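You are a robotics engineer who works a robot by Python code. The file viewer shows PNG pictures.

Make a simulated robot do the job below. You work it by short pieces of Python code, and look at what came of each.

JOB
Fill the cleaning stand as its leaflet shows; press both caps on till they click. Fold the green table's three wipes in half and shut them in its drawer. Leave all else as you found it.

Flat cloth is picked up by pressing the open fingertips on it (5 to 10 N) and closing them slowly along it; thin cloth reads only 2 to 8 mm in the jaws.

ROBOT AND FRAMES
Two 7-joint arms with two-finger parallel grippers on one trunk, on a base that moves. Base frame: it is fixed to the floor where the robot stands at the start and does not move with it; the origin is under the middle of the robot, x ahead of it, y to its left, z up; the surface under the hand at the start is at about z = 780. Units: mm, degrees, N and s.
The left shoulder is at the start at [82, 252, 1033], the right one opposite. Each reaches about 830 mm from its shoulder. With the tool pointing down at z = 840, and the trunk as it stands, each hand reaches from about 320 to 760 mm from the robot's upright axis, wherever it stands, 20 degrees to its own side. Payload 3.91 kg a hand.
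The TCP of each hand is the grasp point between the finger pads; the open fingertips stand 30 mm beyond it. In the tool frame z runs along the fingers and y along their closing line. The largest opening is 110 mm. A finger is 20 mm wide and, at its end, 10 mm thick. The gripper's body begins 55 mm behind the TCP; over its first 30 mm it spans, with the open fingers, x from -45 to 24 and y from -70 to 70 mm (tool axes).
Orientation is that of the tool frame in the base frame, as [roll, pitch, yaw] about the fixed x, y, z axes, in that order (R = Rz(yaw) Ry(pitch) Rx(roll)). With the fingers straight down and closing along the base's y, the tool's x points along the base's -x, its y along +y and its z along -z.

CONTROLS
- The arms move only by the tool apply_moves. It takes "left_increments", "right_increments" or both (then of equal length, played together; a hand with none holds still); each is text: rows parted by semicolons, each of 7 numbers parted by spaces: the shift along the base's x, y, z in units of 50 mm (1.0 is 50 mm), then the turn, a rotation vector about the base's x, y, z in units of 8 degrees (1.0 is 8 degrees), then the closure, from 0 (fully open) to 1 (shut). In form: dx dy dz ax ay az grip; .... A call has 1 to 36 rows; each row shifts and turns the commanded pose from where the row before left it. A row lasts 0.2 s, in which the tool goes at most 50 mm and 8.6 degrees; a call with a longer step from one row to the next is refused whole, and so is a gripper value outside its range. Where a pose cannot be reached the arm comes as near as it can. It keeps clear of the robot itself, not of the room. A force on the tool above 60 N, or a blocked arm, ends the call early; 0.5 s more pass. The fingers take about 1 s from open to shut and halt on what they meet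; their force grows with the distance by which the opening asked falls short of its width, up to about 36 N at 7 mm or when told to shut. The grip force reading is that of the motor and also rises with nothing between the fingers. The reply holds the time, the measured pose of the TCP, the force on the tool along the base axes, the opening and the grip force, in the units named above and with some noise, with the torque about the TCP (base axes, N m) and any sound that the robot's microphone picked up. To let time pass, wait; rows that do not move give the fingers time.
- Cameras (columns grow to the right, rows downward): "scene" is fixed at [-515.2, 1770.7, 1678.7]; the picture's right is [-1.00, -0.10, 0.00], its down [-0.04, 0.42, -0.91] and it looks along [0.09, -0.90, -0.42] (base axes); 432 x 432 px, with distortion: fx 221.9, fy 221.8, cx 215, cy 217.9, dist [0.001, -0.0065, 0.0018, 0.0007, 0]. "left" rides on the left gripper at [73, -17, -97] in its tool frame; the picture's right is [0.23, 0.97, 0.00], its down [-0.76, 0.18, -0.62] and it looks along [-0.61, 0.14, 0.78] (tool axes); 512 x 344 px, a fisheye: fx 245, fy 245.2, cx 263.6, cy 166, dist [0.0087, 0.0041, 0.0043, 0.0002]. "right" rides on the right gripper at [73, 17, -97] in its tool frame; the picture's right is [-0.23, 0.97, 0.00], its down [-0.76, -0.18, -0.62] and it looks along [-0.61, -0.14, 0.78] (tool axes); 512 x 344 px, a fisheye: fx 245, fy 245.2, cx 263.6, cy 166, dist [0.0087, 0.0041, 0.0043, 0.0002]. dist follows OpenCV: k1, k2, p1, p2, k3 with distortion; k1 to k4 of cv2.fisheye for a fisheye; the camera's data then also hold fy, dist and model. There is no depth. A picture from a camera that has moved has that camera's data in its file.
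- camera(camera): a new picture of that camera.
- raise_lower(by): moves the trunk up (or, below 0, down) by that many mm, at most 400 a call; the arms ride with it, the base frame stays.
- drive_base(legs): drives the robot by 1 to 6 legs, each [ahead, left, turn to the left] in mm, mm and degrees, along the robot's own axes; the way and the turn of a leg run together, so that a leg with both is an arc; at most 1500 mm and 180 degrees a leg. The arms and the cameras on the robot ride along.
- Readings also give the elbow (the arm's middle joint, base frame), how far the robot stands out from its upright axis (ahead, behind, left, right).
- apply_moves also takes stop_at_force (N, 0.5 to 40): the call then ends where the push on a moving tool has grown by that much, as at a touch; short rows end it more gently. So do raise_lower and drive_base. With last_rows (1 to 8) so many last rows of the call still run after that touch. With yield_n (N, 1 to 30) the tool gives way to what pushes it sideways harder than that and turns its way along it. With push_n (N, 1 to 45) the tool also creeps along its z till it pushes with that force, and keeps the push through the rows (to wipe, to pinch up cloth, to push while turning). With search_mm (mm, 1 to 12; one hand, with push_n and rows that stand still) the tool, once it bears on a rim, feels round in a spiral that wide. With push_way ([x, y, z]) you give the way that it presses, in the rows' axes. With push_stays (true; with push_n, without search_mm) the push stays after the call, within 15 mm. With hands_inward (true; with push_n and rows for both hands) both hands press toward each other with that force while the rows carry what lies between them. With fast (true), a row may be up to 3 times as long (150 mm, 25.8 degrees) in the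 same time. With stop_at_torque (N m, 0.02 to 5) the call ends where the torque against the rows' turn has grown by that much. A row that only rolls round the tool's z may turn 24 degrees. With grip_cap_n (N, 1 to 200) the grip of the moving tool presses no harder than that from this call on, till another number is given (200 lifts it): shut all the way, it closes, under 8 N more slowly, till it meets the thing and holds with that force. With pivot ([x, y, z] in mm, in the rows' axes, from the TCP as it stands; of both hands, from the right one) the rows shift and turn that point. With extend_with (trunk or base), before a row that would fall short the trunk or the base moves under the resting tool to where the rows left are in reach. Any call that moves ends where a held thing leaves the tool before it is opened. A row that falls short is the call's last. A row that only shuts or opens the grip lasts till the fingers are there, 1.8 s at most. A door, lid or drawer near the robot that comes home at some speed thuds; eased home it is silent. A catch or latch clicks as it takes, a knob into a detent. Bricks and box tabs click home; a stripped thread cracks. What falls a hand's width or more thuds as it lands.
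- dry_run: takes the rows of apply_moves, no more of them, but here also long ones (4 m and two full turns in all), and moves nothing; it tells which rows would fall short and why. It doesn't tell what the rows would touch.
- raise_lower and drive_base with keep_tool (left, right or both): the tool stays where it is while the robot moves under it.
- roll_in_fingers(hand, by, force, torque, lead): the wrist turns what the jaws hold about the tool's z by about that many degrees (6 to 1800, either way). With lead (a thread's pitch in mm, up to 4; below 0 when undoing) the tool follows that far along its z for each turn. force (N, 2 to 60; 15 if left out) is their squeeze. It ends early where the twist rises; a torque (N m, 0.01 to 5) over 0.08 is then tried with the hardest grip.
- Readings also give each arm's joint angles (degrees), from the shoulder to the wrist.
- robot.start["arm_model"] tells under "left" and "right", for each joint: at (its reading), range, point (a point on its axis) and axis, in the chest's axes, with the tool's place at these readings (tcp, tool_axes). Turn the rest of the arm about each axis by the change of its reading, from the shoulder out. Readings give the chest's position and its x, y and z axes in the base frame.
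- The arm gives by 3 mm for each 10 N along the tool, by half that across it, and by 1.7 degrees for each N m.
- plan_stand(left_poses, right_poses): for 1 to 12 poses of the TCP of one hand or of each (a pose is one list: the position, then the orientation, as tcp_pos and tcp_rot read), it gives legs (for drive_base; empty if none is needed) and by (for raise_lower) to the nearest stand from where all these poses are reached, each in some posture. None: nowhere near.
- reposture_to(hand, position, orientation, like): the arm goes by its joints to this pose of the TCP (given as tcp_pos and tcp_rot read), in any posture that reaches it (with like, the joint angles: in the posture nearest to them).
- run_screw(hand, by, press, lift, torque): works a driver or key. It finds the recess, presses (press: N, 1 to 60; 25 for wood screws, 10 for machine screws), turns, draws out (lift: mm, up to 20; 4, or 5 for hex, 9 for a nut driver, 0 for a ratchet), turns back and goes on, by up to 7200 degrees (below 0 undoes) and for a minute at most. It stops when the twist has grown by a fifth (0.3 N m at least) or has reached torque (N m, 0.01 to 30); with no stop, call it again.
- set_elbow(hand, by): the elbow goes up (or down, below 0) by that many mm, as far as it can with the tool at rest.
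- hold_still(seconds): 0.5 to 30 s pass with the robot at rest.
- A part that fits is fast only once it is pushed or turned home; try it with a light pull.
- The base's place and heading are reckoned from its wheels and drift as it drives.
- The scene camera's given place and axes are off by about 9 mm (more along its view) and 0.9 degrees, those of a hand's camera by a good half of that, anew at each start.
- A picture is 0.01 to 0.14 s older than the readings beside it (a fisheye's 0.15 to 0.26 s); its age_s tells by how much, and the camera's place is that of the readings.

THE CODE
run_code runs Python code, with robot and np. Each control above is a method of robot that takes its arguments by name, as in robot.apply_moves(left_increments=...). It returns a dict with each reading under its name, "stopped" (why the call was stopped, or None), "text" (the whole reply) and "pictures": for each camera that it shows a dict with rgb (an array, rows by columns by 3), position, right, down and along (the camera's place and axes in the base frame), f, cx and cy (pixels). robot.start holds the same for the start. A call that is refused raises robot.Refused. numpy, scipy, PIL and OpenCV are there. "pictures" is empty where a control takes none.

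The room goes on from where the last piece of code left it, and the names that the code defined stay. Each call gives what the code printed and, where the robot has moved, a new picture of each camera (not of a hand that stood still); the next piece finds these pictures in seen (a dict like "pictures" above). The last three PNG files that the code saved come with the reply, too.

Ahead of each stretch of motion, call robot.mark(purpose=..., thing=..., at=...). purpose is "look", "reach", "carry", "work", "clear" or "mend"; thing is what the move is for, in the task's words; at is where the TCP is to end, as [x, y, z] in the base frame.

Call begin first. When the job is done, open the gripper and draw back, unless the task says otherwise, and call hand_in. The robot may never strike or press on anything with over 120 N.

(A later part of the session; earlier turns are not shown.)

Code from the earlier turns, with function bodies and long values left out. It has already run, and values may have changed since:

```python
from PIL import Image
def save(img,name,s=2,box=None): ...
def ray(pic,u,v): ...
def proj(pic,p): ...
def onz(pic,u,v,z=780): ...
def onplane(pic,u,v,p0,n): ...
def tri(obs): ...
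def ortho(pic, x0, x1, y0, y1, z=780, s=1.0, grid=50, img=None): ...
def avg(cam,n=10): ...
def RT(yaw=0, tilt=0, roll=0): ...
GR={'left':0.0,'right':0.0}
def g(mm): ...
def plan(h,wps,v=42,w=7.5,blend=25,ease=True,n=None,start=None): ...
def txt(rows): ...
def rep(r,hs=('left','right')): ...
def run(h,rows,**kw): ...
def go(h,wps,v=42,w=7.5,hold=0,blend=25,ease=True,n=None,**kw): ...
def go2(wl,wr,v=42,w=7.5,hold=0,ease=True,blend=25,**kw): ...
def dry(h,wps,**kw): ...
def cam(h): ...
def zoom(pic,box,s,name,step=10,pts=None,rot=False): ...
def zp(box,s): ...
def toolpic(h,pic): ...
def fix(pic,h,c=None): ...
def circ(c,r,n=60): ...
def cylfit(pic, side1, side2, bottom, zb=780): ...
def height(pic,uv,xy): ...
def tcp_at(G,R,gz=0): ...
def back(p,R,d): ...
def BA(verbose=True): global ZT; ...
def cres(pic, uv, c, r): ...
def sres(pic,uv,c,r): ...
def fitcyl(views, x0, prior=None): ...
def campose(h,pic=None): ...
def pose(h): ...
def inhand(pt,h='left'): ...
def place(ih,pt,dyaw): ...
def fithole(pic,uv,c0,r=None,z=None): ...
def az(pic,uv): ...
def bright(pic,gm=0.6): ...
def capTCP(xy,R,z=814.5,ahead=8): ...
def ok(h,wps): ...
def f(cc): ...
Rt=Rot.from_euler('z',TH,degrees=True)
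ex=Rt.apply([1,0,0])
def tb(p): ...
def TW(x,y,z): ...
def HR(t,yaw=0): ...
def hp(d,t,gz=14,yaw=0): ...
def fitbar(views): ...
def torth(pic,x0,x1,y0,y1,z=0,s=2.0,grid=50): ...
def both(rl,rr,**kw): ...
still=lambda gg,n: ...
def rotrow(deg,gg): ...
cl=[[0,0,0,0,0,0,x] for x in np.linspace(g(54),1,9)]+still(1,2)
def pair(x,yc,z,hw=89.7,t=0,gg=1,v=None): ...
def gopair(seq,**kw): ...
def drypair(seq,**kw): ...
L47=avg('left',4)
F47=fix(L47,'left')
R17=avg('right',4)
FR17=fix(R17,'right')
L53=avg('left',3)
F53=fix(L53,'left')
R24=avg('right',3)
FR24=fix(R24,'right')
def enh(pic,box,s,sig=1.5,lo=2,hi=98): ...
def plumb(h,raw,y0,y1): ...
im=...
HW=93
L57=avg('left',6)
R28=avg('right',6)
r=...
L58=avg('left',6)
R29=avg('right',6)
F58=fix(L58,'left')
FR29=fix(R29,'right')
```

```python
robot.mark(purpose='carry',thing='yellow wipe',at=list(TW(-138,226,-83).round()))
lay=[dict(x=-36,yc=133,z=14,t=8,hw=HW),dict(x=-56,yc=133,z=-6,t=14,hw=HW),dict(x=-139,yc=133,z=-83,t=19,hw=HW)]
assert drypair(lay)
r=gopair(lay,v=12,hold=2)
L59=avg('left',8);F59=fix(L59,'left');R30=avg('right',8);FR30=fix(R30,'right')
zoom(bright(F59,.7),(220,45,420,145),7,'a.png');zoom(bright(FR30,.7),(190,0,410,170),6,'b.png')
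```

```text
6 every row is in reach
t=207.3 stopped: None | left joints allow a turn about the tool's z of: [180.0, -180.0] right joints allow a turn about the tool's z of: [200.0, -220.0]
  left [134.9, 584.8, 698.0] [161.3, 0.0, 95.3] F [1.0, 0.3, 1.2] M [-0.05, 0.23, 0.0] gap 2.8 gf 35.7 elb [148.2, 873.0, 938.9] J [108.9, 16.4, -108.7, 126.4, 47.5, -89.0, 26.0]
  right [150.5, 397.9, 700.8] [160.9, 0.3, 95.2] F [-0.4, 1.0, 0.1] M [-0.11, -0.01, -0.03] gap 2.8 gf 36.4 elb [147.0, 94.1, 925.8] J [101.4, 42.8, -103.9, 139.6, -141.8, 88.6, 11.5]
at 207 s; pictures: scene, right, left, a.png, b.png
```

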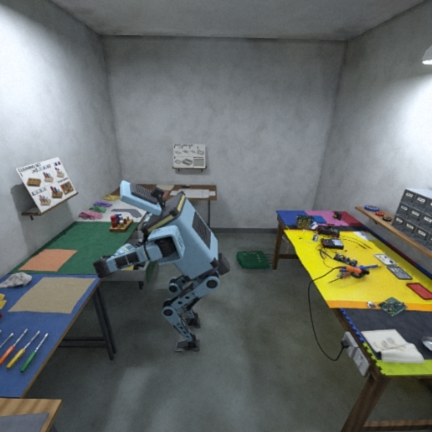

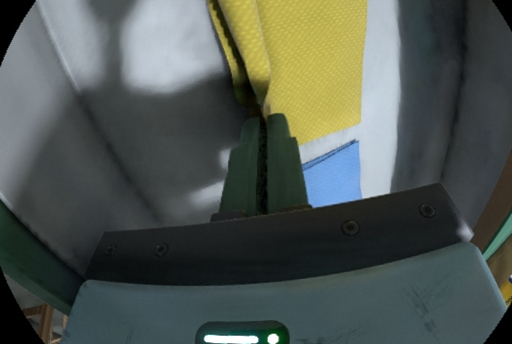

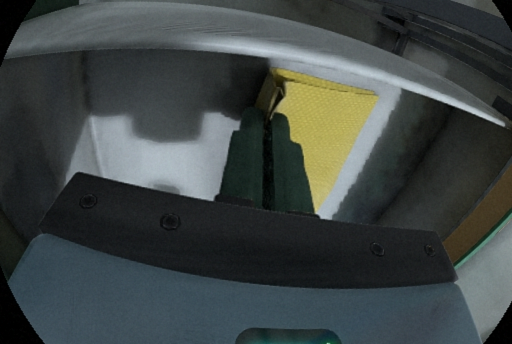

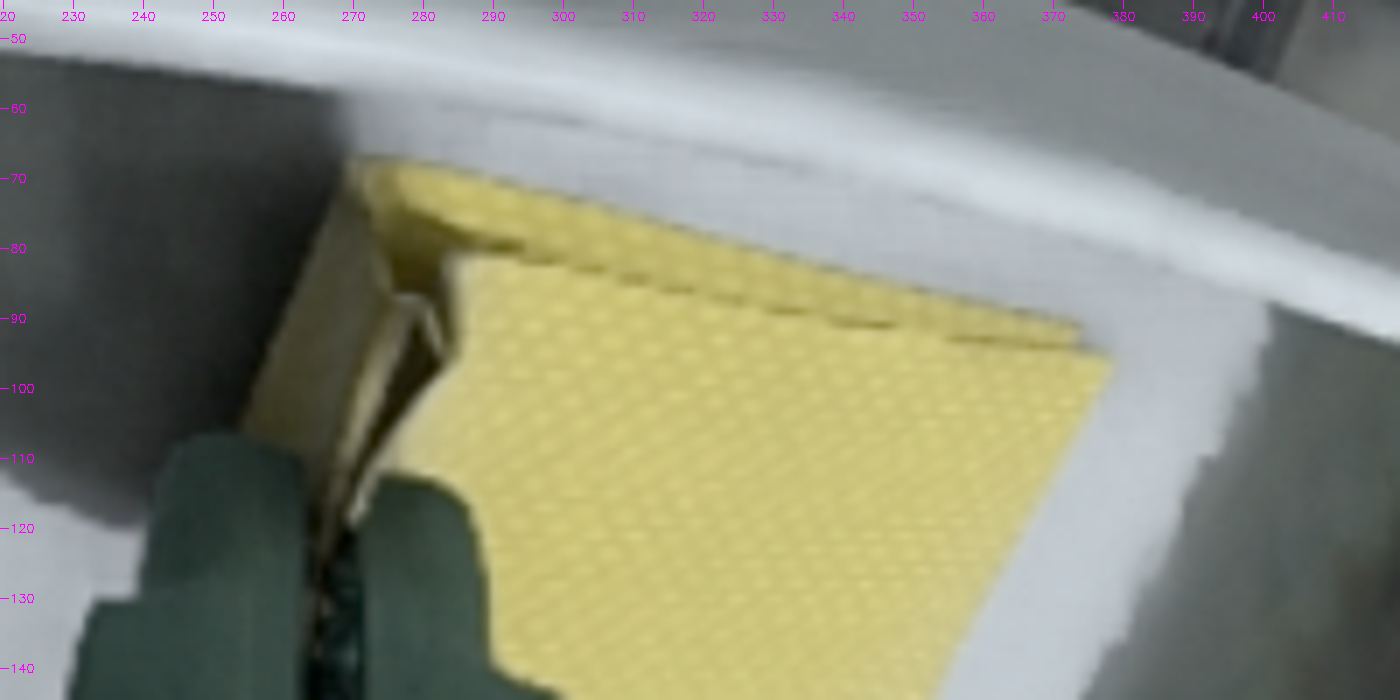

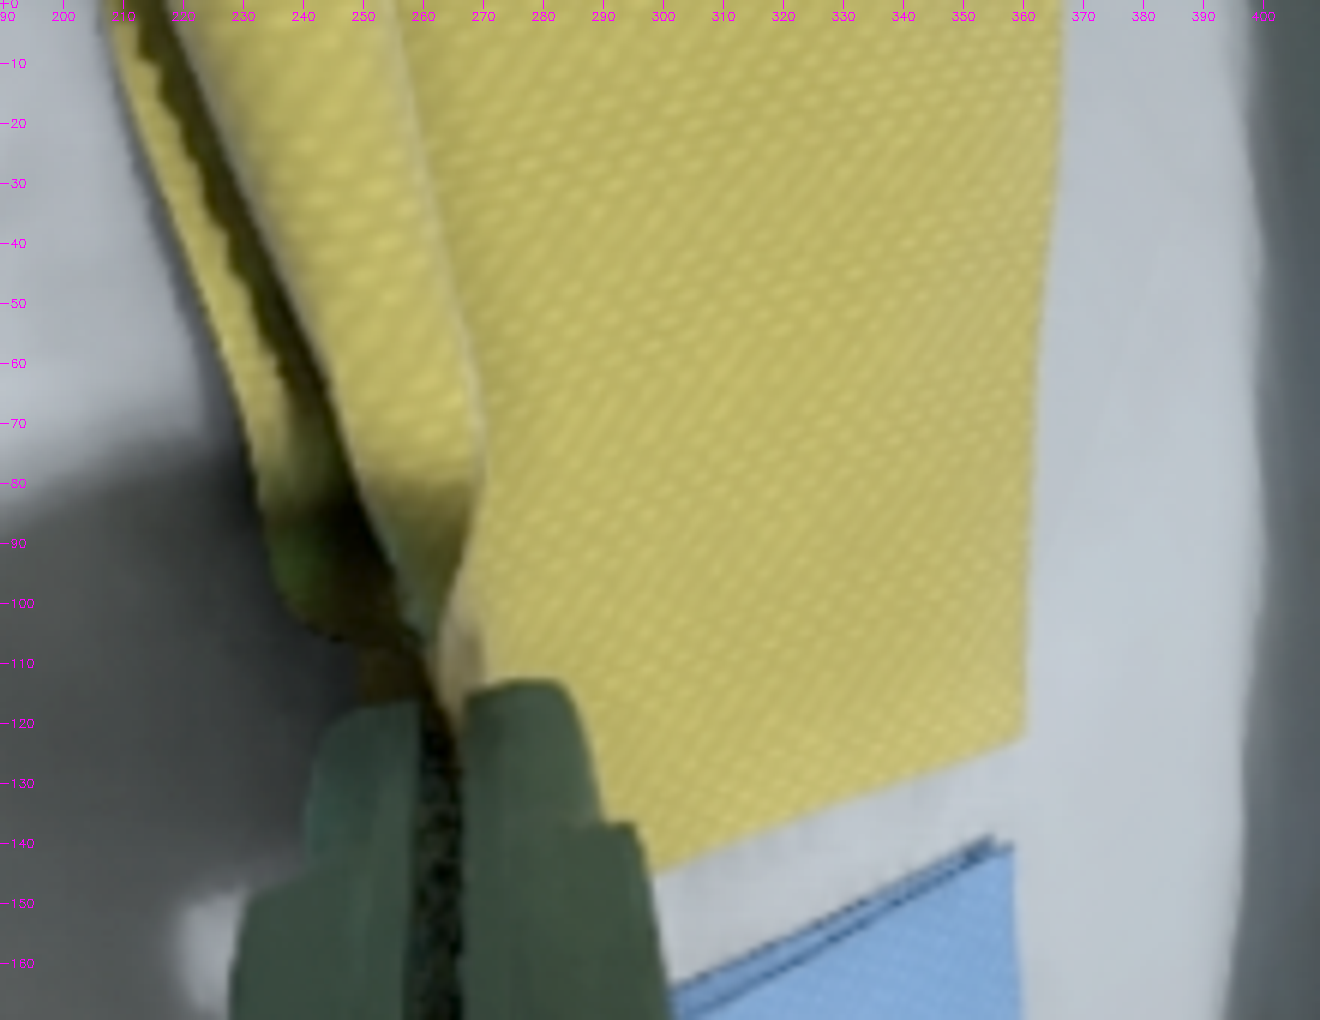

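```python
robot.mark(purpose='clear',thing='yellow wipe',at=list(TW(-120,250,90).round()))
rel=[dict(x=-145,yc=133,z=-79,t=14,gg=g(16),v=5,hw=HW),dict(x=-156,yc=133,z=-71,t=8,gg=g(30),v=8,hw=HW),dict(x=-172,yc=133,z=-52,t=2,gg=g(38),v=14,hw=HW),dict(x=-120,yc=175,z=85,t=0,gg=g(38),v=35,hw=HW)]
assert drypair([{k:v for k,v in s.items() if k!='v'} for s in rel])
r=gopair(rel,hold=1,blend=3)
L60=avg('left',6);F60=fix(L60,'left');R31=avg('right',6);FR31=fix(R31,'right')
Image.fromarray(np.hstack([torth(bright(F60,.7),-250,30,-30,290,z=-122,s=2.6),torth(bright(FR31,.7),-250,30,-60,170,z=-120,s=2.6)])).save('a.png')
drypair([dict(x=100,yc=235,z=90,t=30,gg=g(14),hw=99),dict(x=320,yc=235,z=55,t=45,gg=g(14),hw=99),dict(x=320,yc=235,z=30,t=45,gg=g(14),hw=99),dict(x=40,yc=235,z=30,t=45,gg=g(14),hw=99),dict(x=155,yc=235,z=75,t=0,gg=g(60),hw=95)])
```

```text
7 every row is in reach
t=210.1 stopped: None | left joints allow a turn about the tool's z of: [180.0, -160.0] right joints allow a turn about the tool's z of: [170.0, -170.0]
  left [148.5, 628.5, 865.7] [179.9, 0.2, 95.3] F [0.2, 0.4, 0.3] M [-0.05, 0.03, 0.01] gap 37.6 gf 0.0 elb [135.9, 936.9, 1034.0] J [123.3, 28.4, -85.4, 126.8, 92.1, -93.6, 8.5]
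  right [166.3, 440.6, 868.5] [-179.8, 0.0, 95.4] F [-0.3, 0.4, -0.2] M [-0.05, -0.05, 0.0] gap 38.0 gf 0.0 elb [189.9, 134.8, 1022.1] J [120.4, 35.2, -81.7, 130.0, -87.9, 96.7, 4.7]
26 every row is in reach
at 210 s; pictures: scene, right, left, a.png
```

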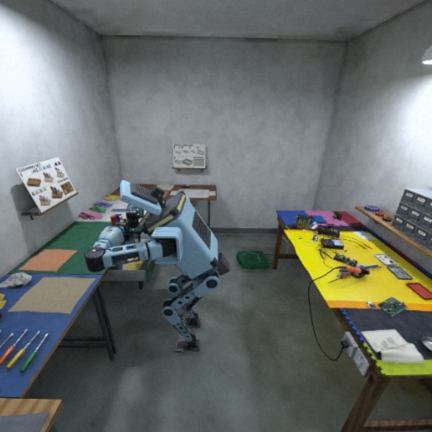

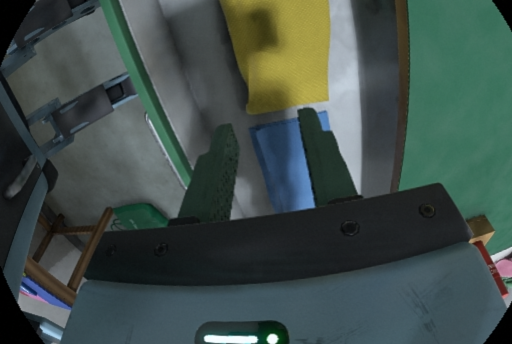

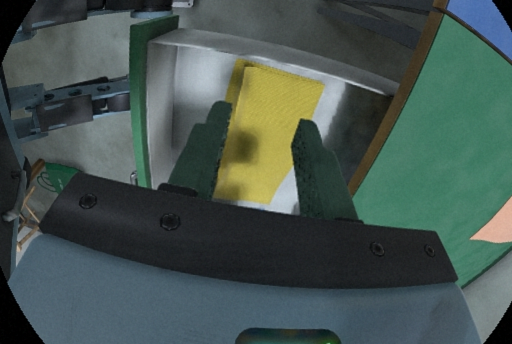

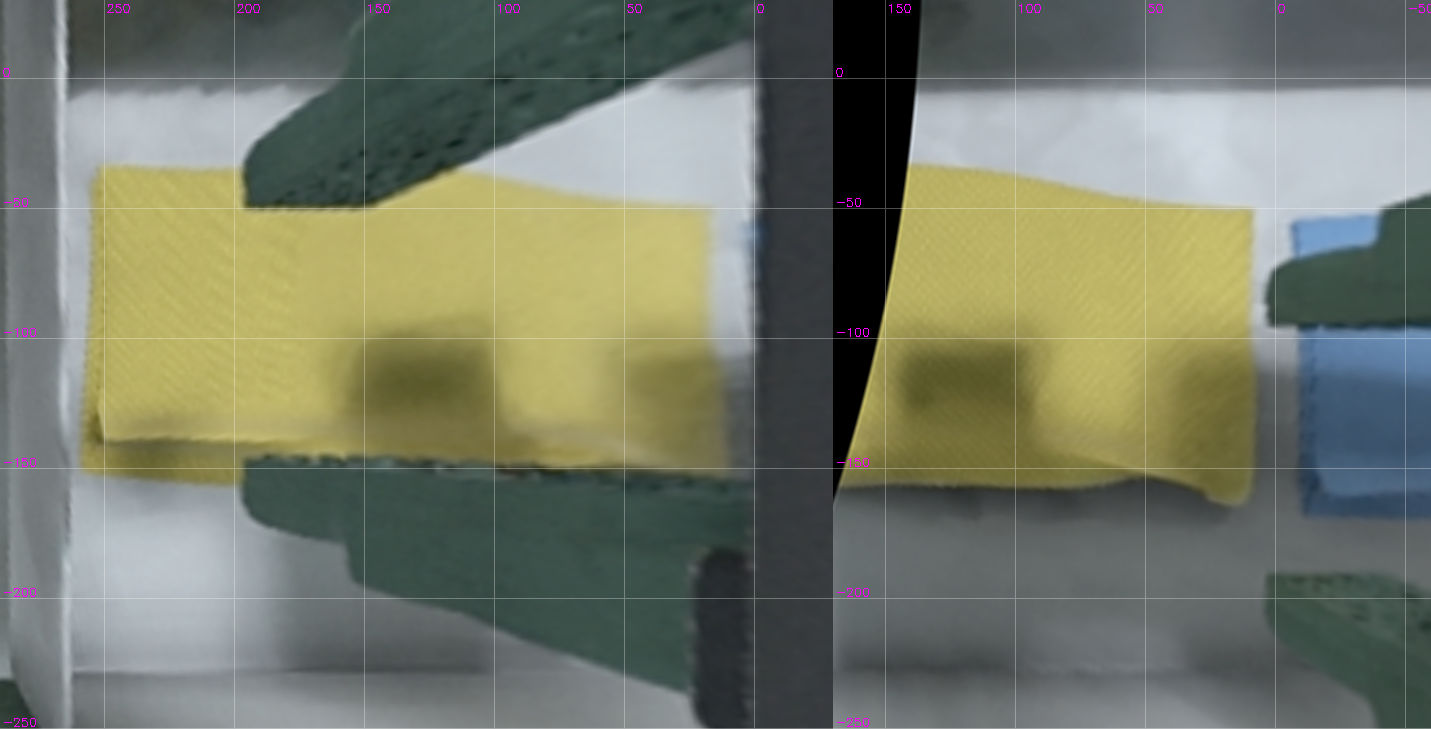

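```python
robot.mark(purpose='reach',thing='orange wipe',at=list(TW(321,334,33).round()))
r=gopair([dict(x=100,yc=230,z=90,t=28,gg=g(20),hw=98),dict(x=318,yc=235,z=52,t=45,gg=g(14),hw=99)],hold=1)
L61=avg('left',4);F61=fix(L61,'left');R32=avg('right',4);FR32=fix(R32,'right')
Image.fromarray(np.hstack([torth(bright(F61,.8),250,620,180,420,s=2.5),torth(bright(FR32,.8),250,620,40,240,z=2,s=2.5)])).save('a.png')
print(tb(pose('left')[0]),tb(pose('right')[0]))
```

```text
t=213.2 stopped: None | left joints allow a turn about the tool's z of: [130.0, -260.0] right joints allow a turn about the tool's z of: [220.0, -130.0]
  left [579.6, 734.5, 832.8] [135.1, -0.3, 95.5] F [2.2, 0.2, 2.6] M [-0.03, 0.47, 0.02] gap 13.6 gf 0.1 elb [167.1, 848.9, 998.9] J [118.3, 12.2, -91.3, 47.5, 55.1, -50.4, -41.0]
  right [597.7, 536.1, 835.0] [135.3, -0.1, 95.0] F [-0.7, 1.4, -0.6] M [-0.11, -0.13, -0.13] gap 14.4 gf 0.1 elb [211.9, 347.8, 996.9] J [117.8, -2.1, -88.9, 33.1, -126.0, 51.2, -42.0]
[319.34102954 334.03555112  52.92863163] [318.02222174 136.60228326  53.40680785]
at 213 s; pictures: scene, right, left, a.png
```

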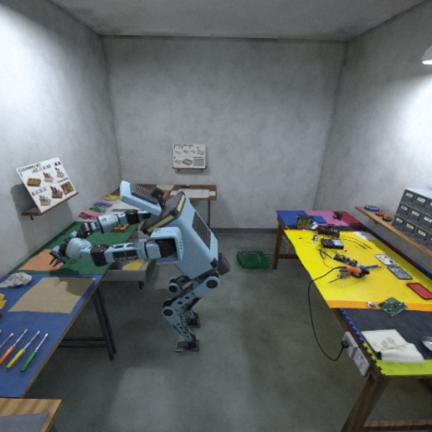

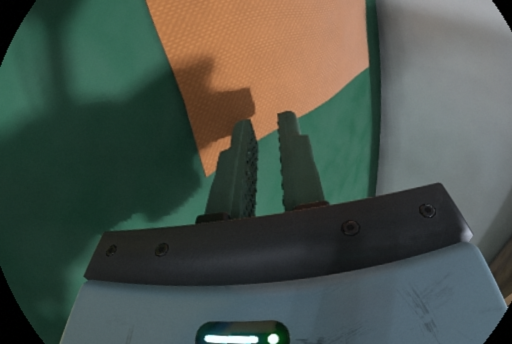

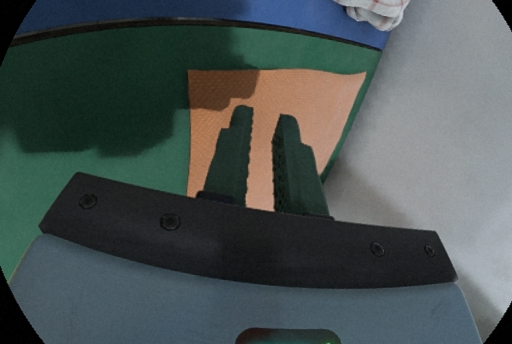

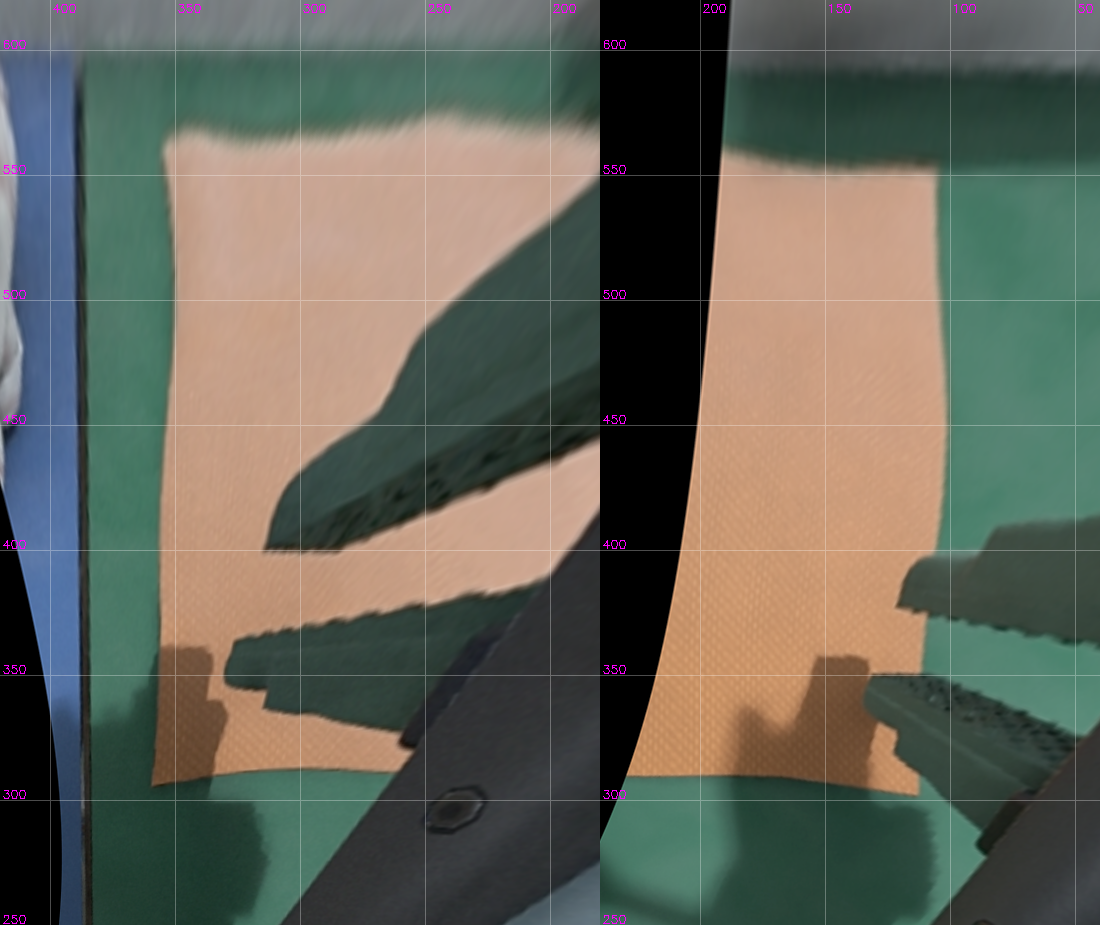

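```python
dn=[[*(2*ex/50)[:2],-8/50,0,0,0,g(14)],[0,0,-6/50,0,0,0,g(14)]]+still(g(14),4)
r=both(dn,dn,push_n=4,push_way=[0,0,-1])
print(tb(pose('left')[0]),tb(pose('right')[0]))
```

```text
t=214.7 stopped: None | left joints allow a turn about the tool's z of: [130.0, -260.0] right joints allow a turn about the tool's z of: [220.0, -130.0]
  left [581.4, 734.5, 823.0] [135.1, -0.3, 95.5] F [2.0, 0.1, 2.7] M [-0.03, 0.46, 0.02] gap 13.6 gf 0.1 elb [167.1, 844.0, 993.0] J [117.3, 11.4, -91.3, 45.5, 54.9, -49.1, -41.6]
  right [599.3, 535.7, 815.9] [135.1, 0.0, 95.0] F [-1.3, 0.7, 4.3] M [-0.17, -0.23, -0.16] gap 14.0 gf 0.0 elb [209.0, 357.8, 987.0] J [116.0, -3.9, -89.3, 29.0, -126.2, 48.4, -43.0]
[320.94777634 333.86143927  43.0818704 ] [319.53619794 136.23934295  33.9893972 ]
at 215 s; pictures: scene, right, left
```

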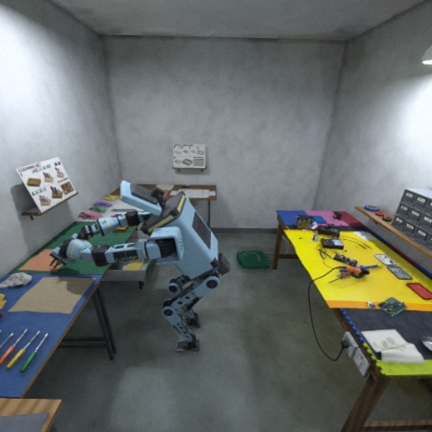

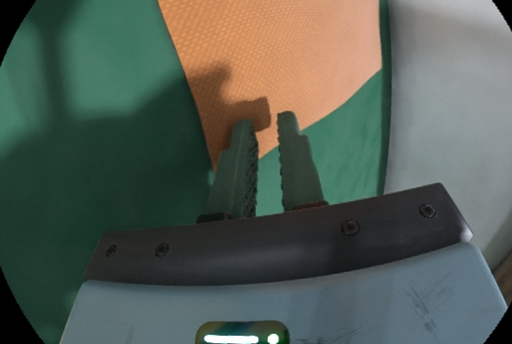

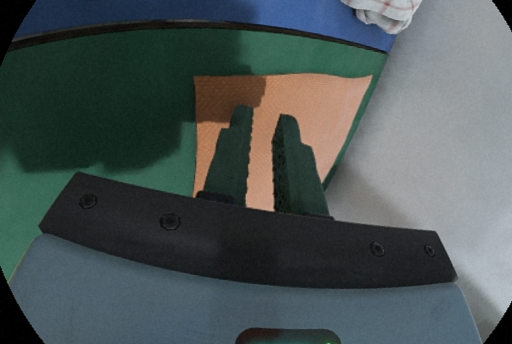

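```python
r=both([[0,0,-6/50,0,0,0,g(14)],[0,0,-4/50,0,0,0,g(14)]]+still(g(14),3),still(g(14),5),push_n=6.5,push_way=[0,0,-1])
print(tb(pose('left')[0]),tb(pose('right')[0]))
if r['left_contact_force'][2]>4.8:
    robot.mark(purpose='work',thing='orange wipe',at=list(TW(41,334,32).round()))
    st=np.array([6,12]+[17.43]*14+[12,6]);print(st.sum())
    rows=[[*(-d_*ex/50),0,0,0,g(14)] for d_ in st]
    r=both(rows,rows,push_n=6.5,push_way=[0,0,-1])
    print(tb(pose('left')[0]),tb(pose('right')[0]))
    L62=avg('left',3);F62=fix(L62,'left');R33=avg('right',3);FR33=fix(R33,'right')
    Image.fromarray(np.hstack([torth(bright(F62,.8),-20,340,180,420,s=2.5),torth(bright(FR33,.8),-20,340,40,240,z=2,s=2.5)])).save('a.png')
```

```text
t=215.9 stopped: None | left joints allow a turn about the tool's z of: [130.0, -260.0] right joints allow a turn about the tool's z of: [220.0, -130.0]
  left [580.7, 734.3, 815.1] [135.0, -0.3, 95.5] F [0.3, 0.9, 7.2] M [-0.01, 0.49, 0.02] gap 13.6 gf 0.1 elb [167.1, 842.2, 987.8] J [116.5, 11.1, -91.3, 44.9, 54.2, -48.4, -41.4]
  right [599.4, 535.7, 815.8] [135.1, 0.0, 95.0] F [-3.4, 0.3, 6.2] M [-0.2, -0.21, -0.19] gap 14.0 gf 0.0 elb [208.0, 359.9, 986.0] J [115.9, -4.4, -89.1, 28.1, -126.0, 48.2, -43.6]
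[320.24241743 333.78449766  35.28032898] [319.53791373 136.26673482  33.94823643]
280.02
t=220.0 stopped: None | left joints allow a turn about the tool's z of: [210.0, -250.0] right joints allow a turn about the tool's z of: [190.0, -220.0]
  left [303.4, 708.1, 815.2] [134.4, -0.3, 95.5] F [6.2, 0.3, 8.2] M [0.01, 0.3, 0.05] gap 12.8 gf 0.1 elb [91.1, 992.1, 969.8] J [111.1, 40.0, -92.1, 125.5, 30.2, -85.7, -0.8]
  right [323.5, 510.8, 816.2] [134.1, 0.0, 95.0] F [5.1, 2.0, 8.2] M [-0.11, -0.45, -0.13] gap 12.8 gf 0.1 elb [207.0, 192.0, 975.2] J [114.1, 24.7, -95.0, 117.7, -147.9, 90.3, 5.5]
[ 41.89196218 333.41026835  35.32050293] [ 42.70589055 136.96905362  34.50297252]
at 220 s; pictures: scene, right, left, a.png
```

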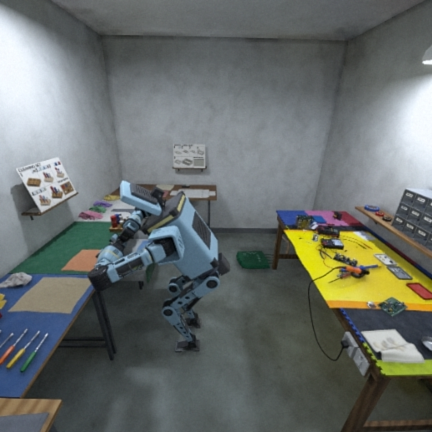

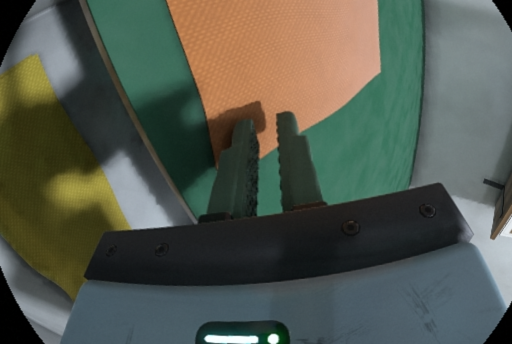

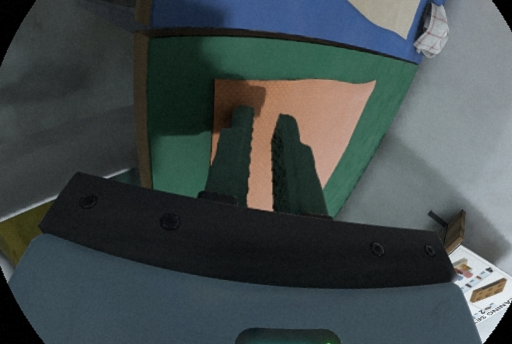

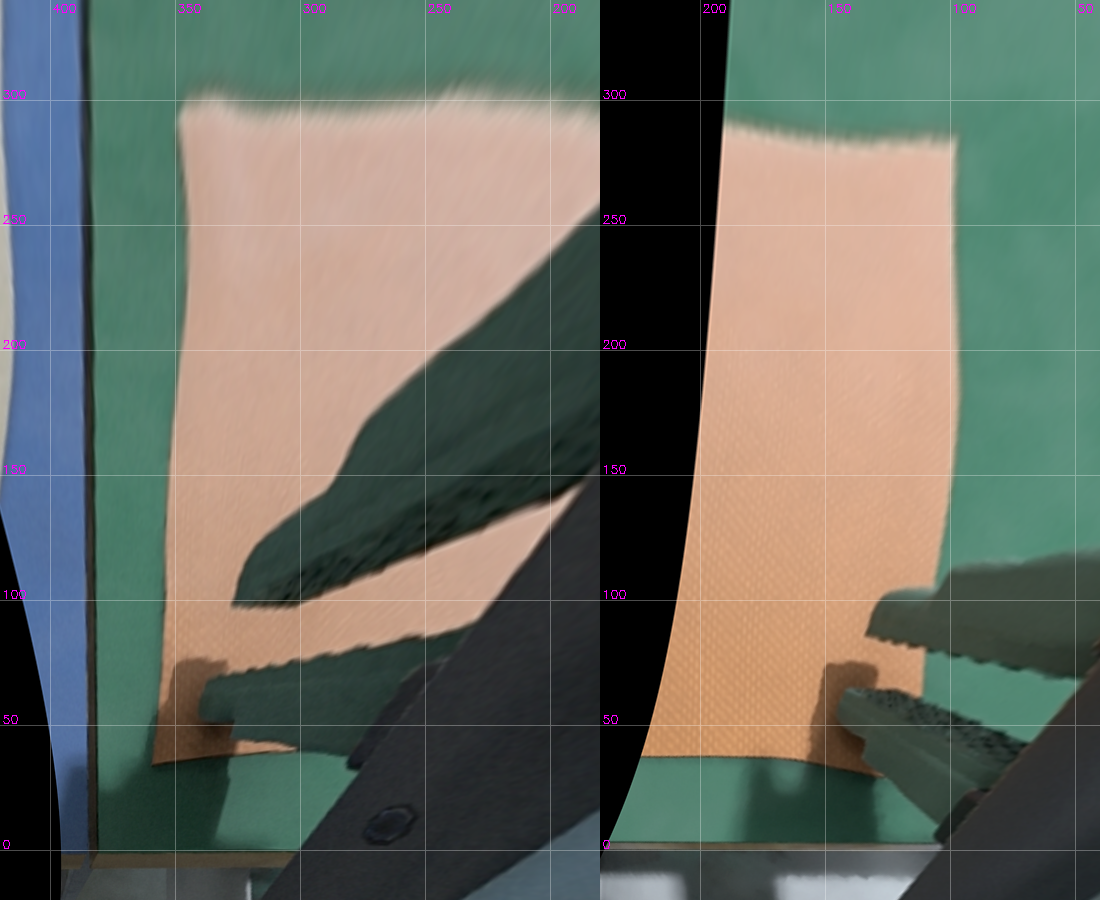

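```python
pl_=avg('left',4);pr_=avg('right',4);ps_=avg('scene',4)
im=np.hstack([pl_['rgb'],pr_['rgb']]); save(im,'a.png',1.5)
save(ps_['rgb'],'b.png',2)
for h in ('left','right'):
    p,R=pose(h); print(h,tb(p).round(1),R.as_euler('xyz',degrees=True).round(1),GR[h])
pL,RL=pose('left');pR,RR=pose('right')
wl=[(pL+[0,0,22],RL,GR['left']),(TW(161,322,75),HR(0),g(60))]
wr=[(pR+[0,0,22],RR,GR['right']),(TW(158,127,77),HR(0),g(60))]
n=max(len(plan('left',wl)),len(plan('right',wr)))
print(n,robot.dry_run(left_increments=txt(plan('left',wl,n=n)),right_increments=txt(plan('right',wr,n=n)))['text'])
```

```text
left [ 41.9 333.4  35.3] [134.2  -0.3  95.6] 0.8727272727272728
right [ 42.7 137.   34.5] [133.9   0.   95.1] 0.8727272727272728
8 every row is in reach
at 220 s; pictures: scene, a.png, b.png
```

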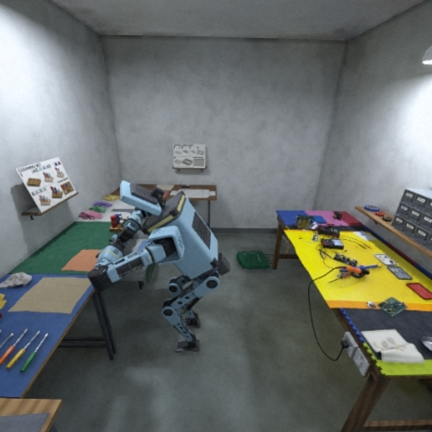

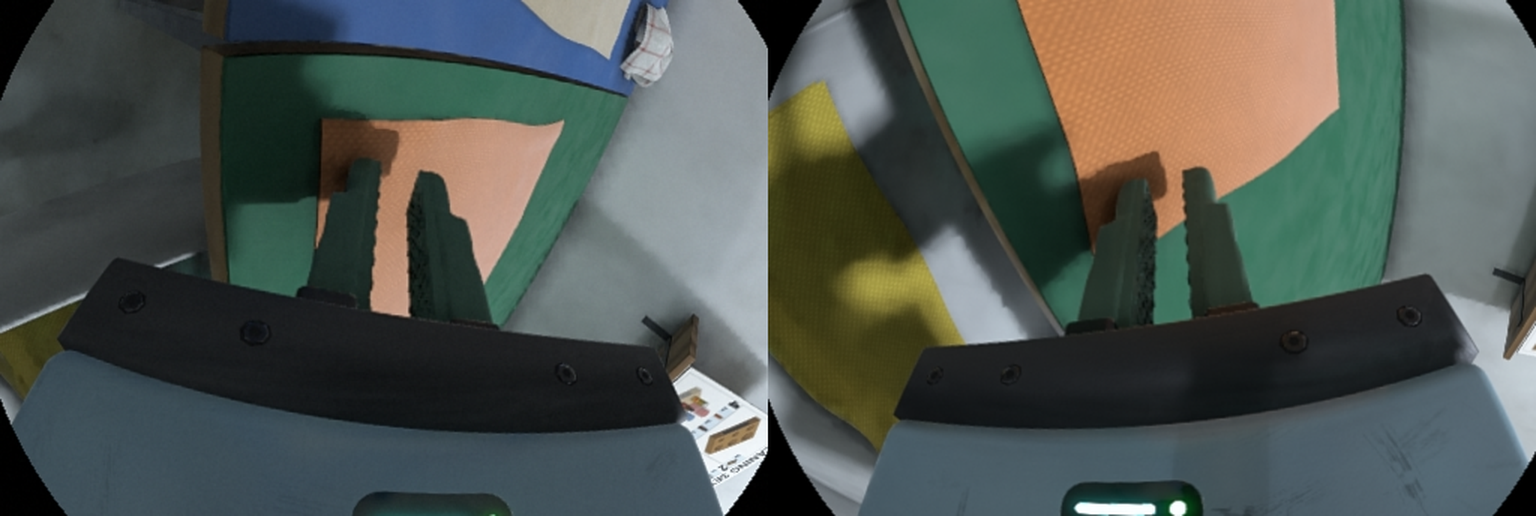

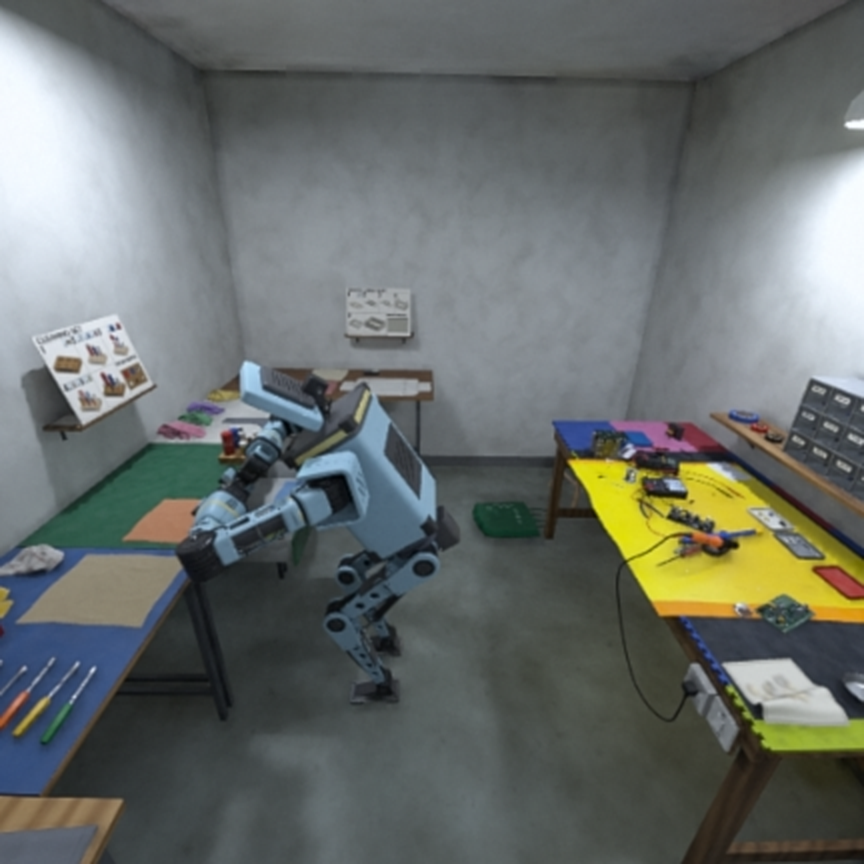

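```python
robot.mark(purpose="reach",thing="orange wipe (mid-line pinch)",at=list(map(float,TW(160,225,70))))
wl=[(pL+[0,0,20],RL,GR['left'],25),(TW(120,326,78),HR(14),g(48)),(TW(161,322,72),HR(0),g(60))]
wr=[(pR+[0,0,20],RR,GR['right'],25),(TW(118,130,80),HR(14),g(48)),(TW(158,127,74),HR(0),g(60))]
r=go2(wl,wr)
pl_=fix(avg('left',5),'left');pr_=fix(avg('right',5),'right')
a=torth(pl_,-20,330,60,420,z=0,s=2); b=torth(pr_,-20,330,60,420,z=2,s=2)
save(np.hstack([a,b]),'a.png',1)
for h in ('left','right'):
    p,R=pose(h); print(h,tb(p).round(1),R.as_euler('xyz',degrees=True).round(1),GR[h])
```

```text
t=222.1 stopped: None | left joints allow a turn about the tool's z of: [120.0, -220.0] right joints allow a turn about the tool's z of: [220.0, -120.0]
  left [421.3, 708.1, 850.1] [-179.3, 0.5, 95.1] F [0.1, 0.3, 0.4] M [-0.03, 0.01, 0.01] gap 59.6 gf 0.1 elb [162.0, 872.0, 1016.8] J [120.4, 16.3, -81.1, 59.4, 83.9, -95.2, -47.5]
  right [436.0, 511.3, 851.8] [-178.4, -0.2, 95.3] F [-0.6, 0.1, 0.1] M [0.0, -0.08, 0.01] gap 59.6 gf 0.0 elb [220.9, 296.1, 1018.9] J [120.8, 6.8, -80.8, 52.0, -96.7, 96.0, -45.4]
left [159.1 322.3  69.3] [-179.4    0.4   95.1] 0.4545454545454546
right [154.1 126.8  70.4] [-178.6   -0.3   95.4] 0.4545454545454546
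at 222 s; pictures: scene, right, left, a.png
```

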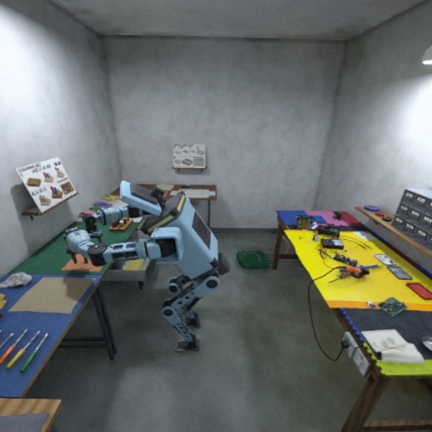

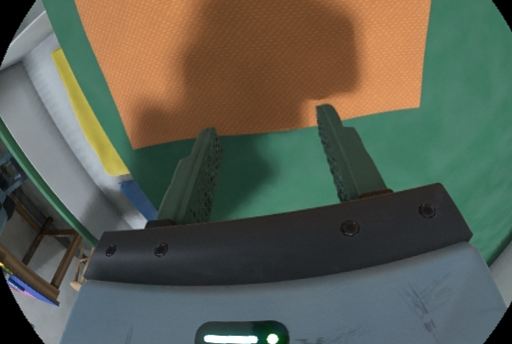

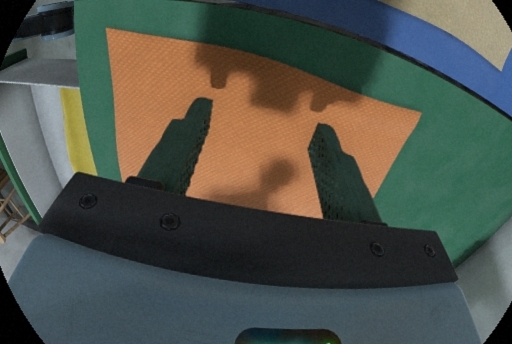

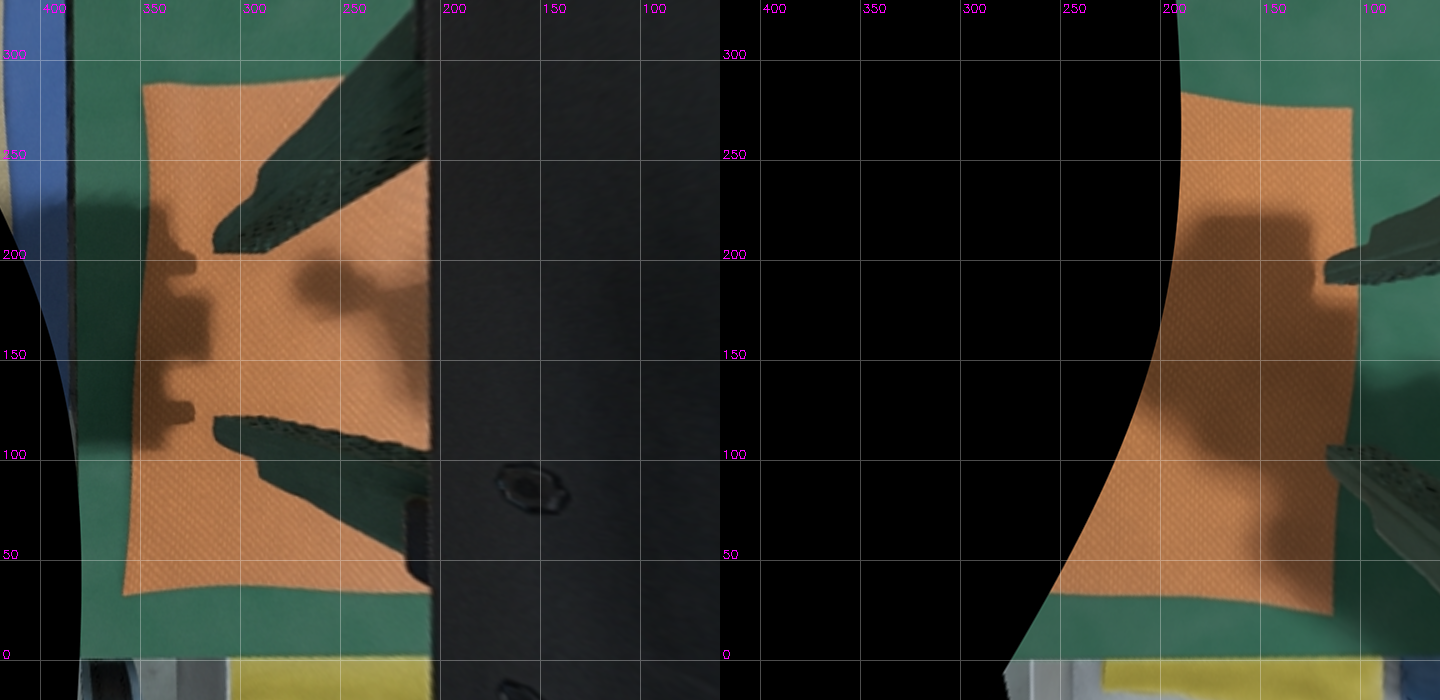

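```python
robot.mark(purpose="work",thing="orange wipe: pinch up at its mid-line",at=list(map(float,TW(156,226,30))))
r=go2([(TW(161.5,322,36),HR(-0.2,-3),g(60))],[(TW(151,131,38),HR(-0.8,-3),g(60))],v=20)
r=both(still(g(60),5),still(g(60),5),push_n=7)
for h in ('left','right'):
    p,R=pose(h); print(h,tb(p).round(1),R.as_euler('xyz',degrees=True).round(1),GR[h])
```

```text
t=223.7 stopped: None | left joints allow a turn about the tool's z of: [120.0, -220.0] right joints allow a turn about the tool's z of: [210.0, -130.0]
  left [424.2, 708.2, 816.7] [-179.7, -0.1, 92.5] F [0.1, 0.3, 0.4] M [-0.04, 0.01, 0.01] gap 59.6 gf 0.0 elb [162.2, 869.1, 1000.0] J [117.5, 15.8, -82.0, 58.5, 81.6, -92.3, -50.5]
  right [432.5, 515.8, 820.0] [-179.2, 0.2, 92.3] F [-0.2, -0.2, 0.0] M [0.04, -0.03, 0.0] gap 59.6 gf 0.0 elb [219.9, 294.9, 1002.0] J [118.1, 7.0, -82.1, 53.8, -98.5, 93.0, -40.9]
t=224.9 stopped: None | left joints allow a turn about the tool's z of: [120.0, -220.0] right joints allow a turn about the tool's z of: [210.0, -130.0]
  left [424.1, 708.2, 812.2] [-179.9, -0.1, 92.5] F [0.6, 0.7, 7.2] M [0.01, 0.05, 0.01] gap 59.6 gf 0.0 elb [161.9, 867.9, 997.0] J [117.0, 15.7, -82.0, 58.3, 81.2, -91.8, -50.7]
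  right [432.4, 515.8, 814.2] [-179.5, 0.2, 92.3] F [-0.6, -0.6, 7.2] M [-0.06, -0.13, 0.01] gap 59.6 gf 0.1 elb [220.0, 295.0, 998.8] J [117.5, 6.9, -82.3, 53.5, -98.9, 92.2, -41.0]
left [161.9 322.1  31.5] [ 1.80e+02 -1.00e-01  9.25e+01] 0.4545454545454546
right [150.7 131.8  32.8] [-1.797e+02  1.000e-01  9.230e+01] 0.4545454545454546
at 225 s; pictures: scene, right, left
```

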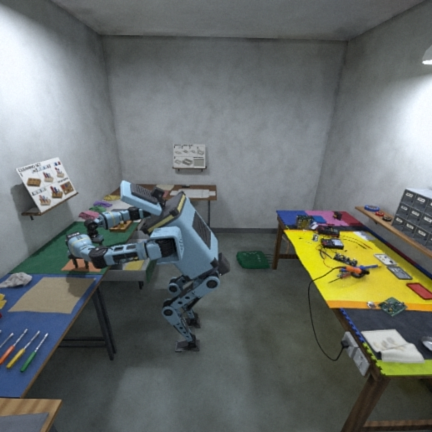

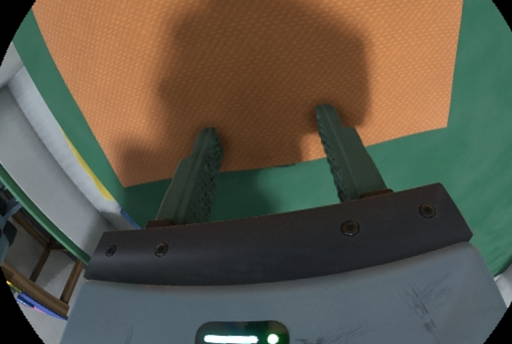

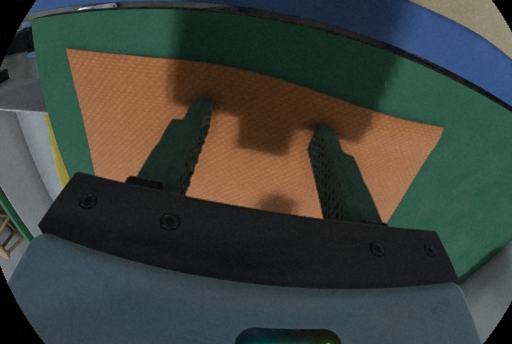

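```python
r=both(cl,cl,push_n=7)
pl_=fix(avg('left',5),'left');pr_=fix(avg('right',5),'right')
a=torth(pl_,-20,330,60,420,z=0,s=2); b=torth(pr_,-20,330,60,420,z=2,s=2)
save(np.hstack([a,b]),'a.png',1)
for h in ('left','right'):
    p,R=pose(h); print(h,tb(p).round(1),R.as_euler('xyz',degrees=True).round(1),GR[h])
```

```text
t=229.1 stopped: None | left joints allow a turn about the tool's z of: [120.0, -220.0] right joints allow a turn about the tool's z of: [210.0, -130.0]
  left [424.5, 707.8, 812.2] [-179.7, 0.0, 92.4] F [0.8, -0.9, 7.0] M [-0.02, -0.04, 0.0] gap 2.8 gf 35.9 elb [162.0, 866.9, 997.0] J [117.0, 15.4, -81.9, 57.8, 81.2, -92.0, -51.1]
  right [432.0, 516.0, 814.2] [-179.5, 0.1, 92.3] F [-0.3, 1.0, 6.8] M [0.0, -0.08, 0.0] gap 2.8 gf 36.0 elb [220.0, 295.0, 998.8] J [117.5, 7.1, -82.3, 53.9, -98.9, 92.2, -40.8]
left [162.4 321.7  31.3] [-179.8   -0.    92.4] 1
right [150.4 132.   32.8] [-179.7    0.    92.4] 1
at 229 s; pictures: scene, right, left, a.png
```

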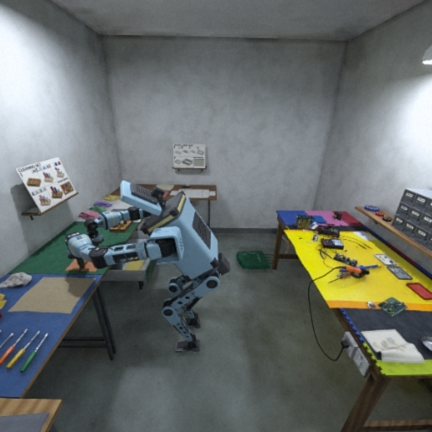

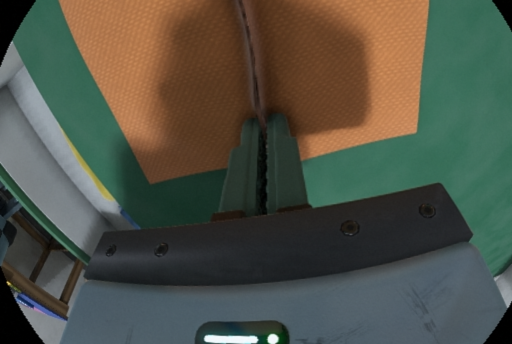

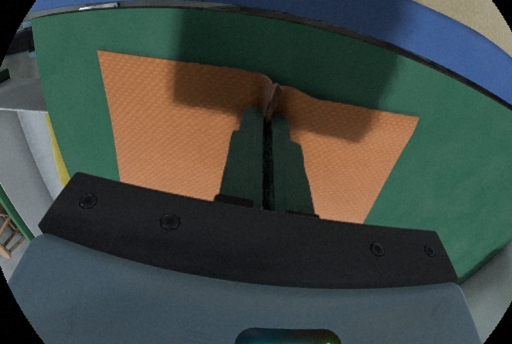

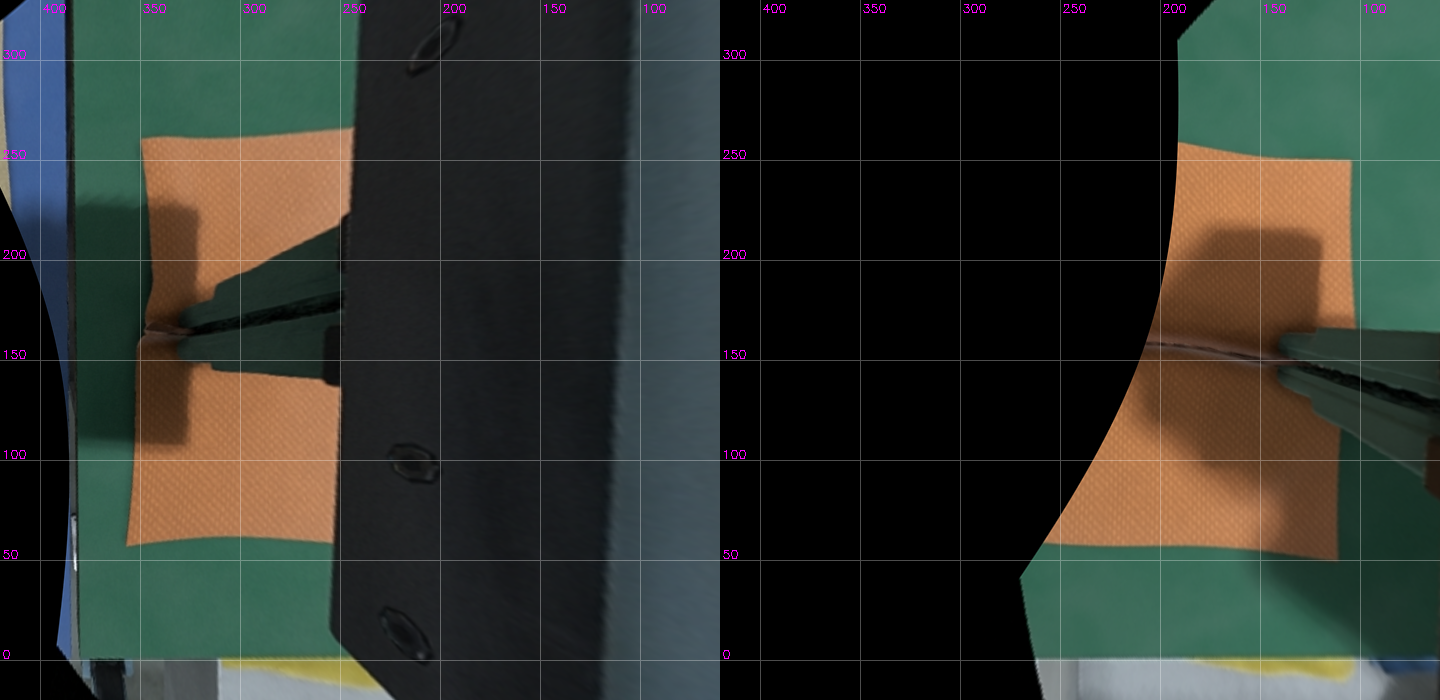

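```python
HW=93.4
pL,RL=pose('left');pR,RR=pose('right')
seq=[dict(x=142,yc=226,z=85,hw=HW,v=30),dict(x=105,yc=220,z=152,hw=HW,v=30),dict(x=-10,yc=150,z=152,hw=HW,v=34),dict(x=-38,yc=133,z=115,hw=HW,v=26),dict(x=-38,yc=133,z=55,hw=HW,t=5,v=22)]
pl=[pair(**s) for s in seq]
wl=[a for a,b in pl];wr=[b for a,b in pl]
# straighten the line gradually
wl[0]=(wl[0][0]+Rt.apply([3,0,0]),HR(0,-2),1,30); wr[0]=(wr[0][0]+Rt.apply([-3,0,0]),HR(0,-2),1,30)
n=max(len(plan('left',wl)),len(plan('right',wr)))
print(n,robot.dry_run(left_increments=txt(plan('left',wl,n=n)),right_increments=txt(plan('right',wr,n=n)))['text'])
a=np.array(plan('left',wl,n=n));b=np.array(plan('right',wr,n=n))
PA=pL+np.cumsum(a[:,:3],0)*50;PB=pR+np.cumsum(b[:,:3],0)*50
print(np.linalg.norm(PA-PB,axis=1).round(1))
```

```text
15 every row is in reach
[189.1 188.  187.2 187.  187.3 187.8 187.9 187.8 187.5 187.2 187.  186.9
 186.8 186.8 186.8]
at 229 s; pictures: scene
```

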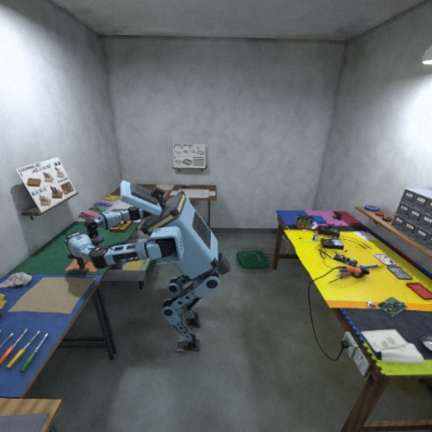

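```python
robot.mark(purpose="carry",thing="orange wipe, folded, to the drawer",at=list(map(float,TW(-38,133,55))))
r=go2(wl,wr)
pl_=fix(avg('left',5),'left');pr_=fix(avg('right',5),'right');ps_=avg('scene',8)
im=np.hstack([pl_['rgb'],pr_['rgb']]); save(im,'a.png',1.5)
save(ps_['rgb'],'b.png',7,box=(70,200,190,310))
for h in ('left','right'):
    p,R=pose(h); print(h,tb(p).round(1),R.as_euler('xyz',degrees=True).round(1),GR[h])
```

```text
t=232.6 stopped: None | left joints allow a turn about the tool's z of: [170.0, -180.0] right joints allow a turn about the tool's z of: [180.0, -160.0]
  left [234.1, 594.6, 832.4] [175.5, -0.1, 95.2] F [0.3, 0.4, 0.5] M [-0.07, 0.06, -0.01] gap 2.8 gf 35.9 elb [154.1, 894.0, 1008.1] J [119.3, 20.4, -86.7, 109.2, 81.9, -93.0, -1.6]
  right [252.1, 405.9, 834.2] [175.4, 0.2, 95.3] F [-0.3, 0.0, 0.3] M [0.0, -0.01, -0.02] gap 2.8 gf 36.0 elb [173.8, 102.9, 1014.9] J [120.0, 41.5, -87.1, 120.1, -97.0, 91.0, -11.7]
left [-37.7 226.8  51.6] [175.4  -0.2  95.3] 1.0
right [-38.8  38.9  52.9] [1.752e+02 1.000e-01 9.530e+01] 1.0
at 233 s; pictures: scene, right, left, a.png, b.png
```

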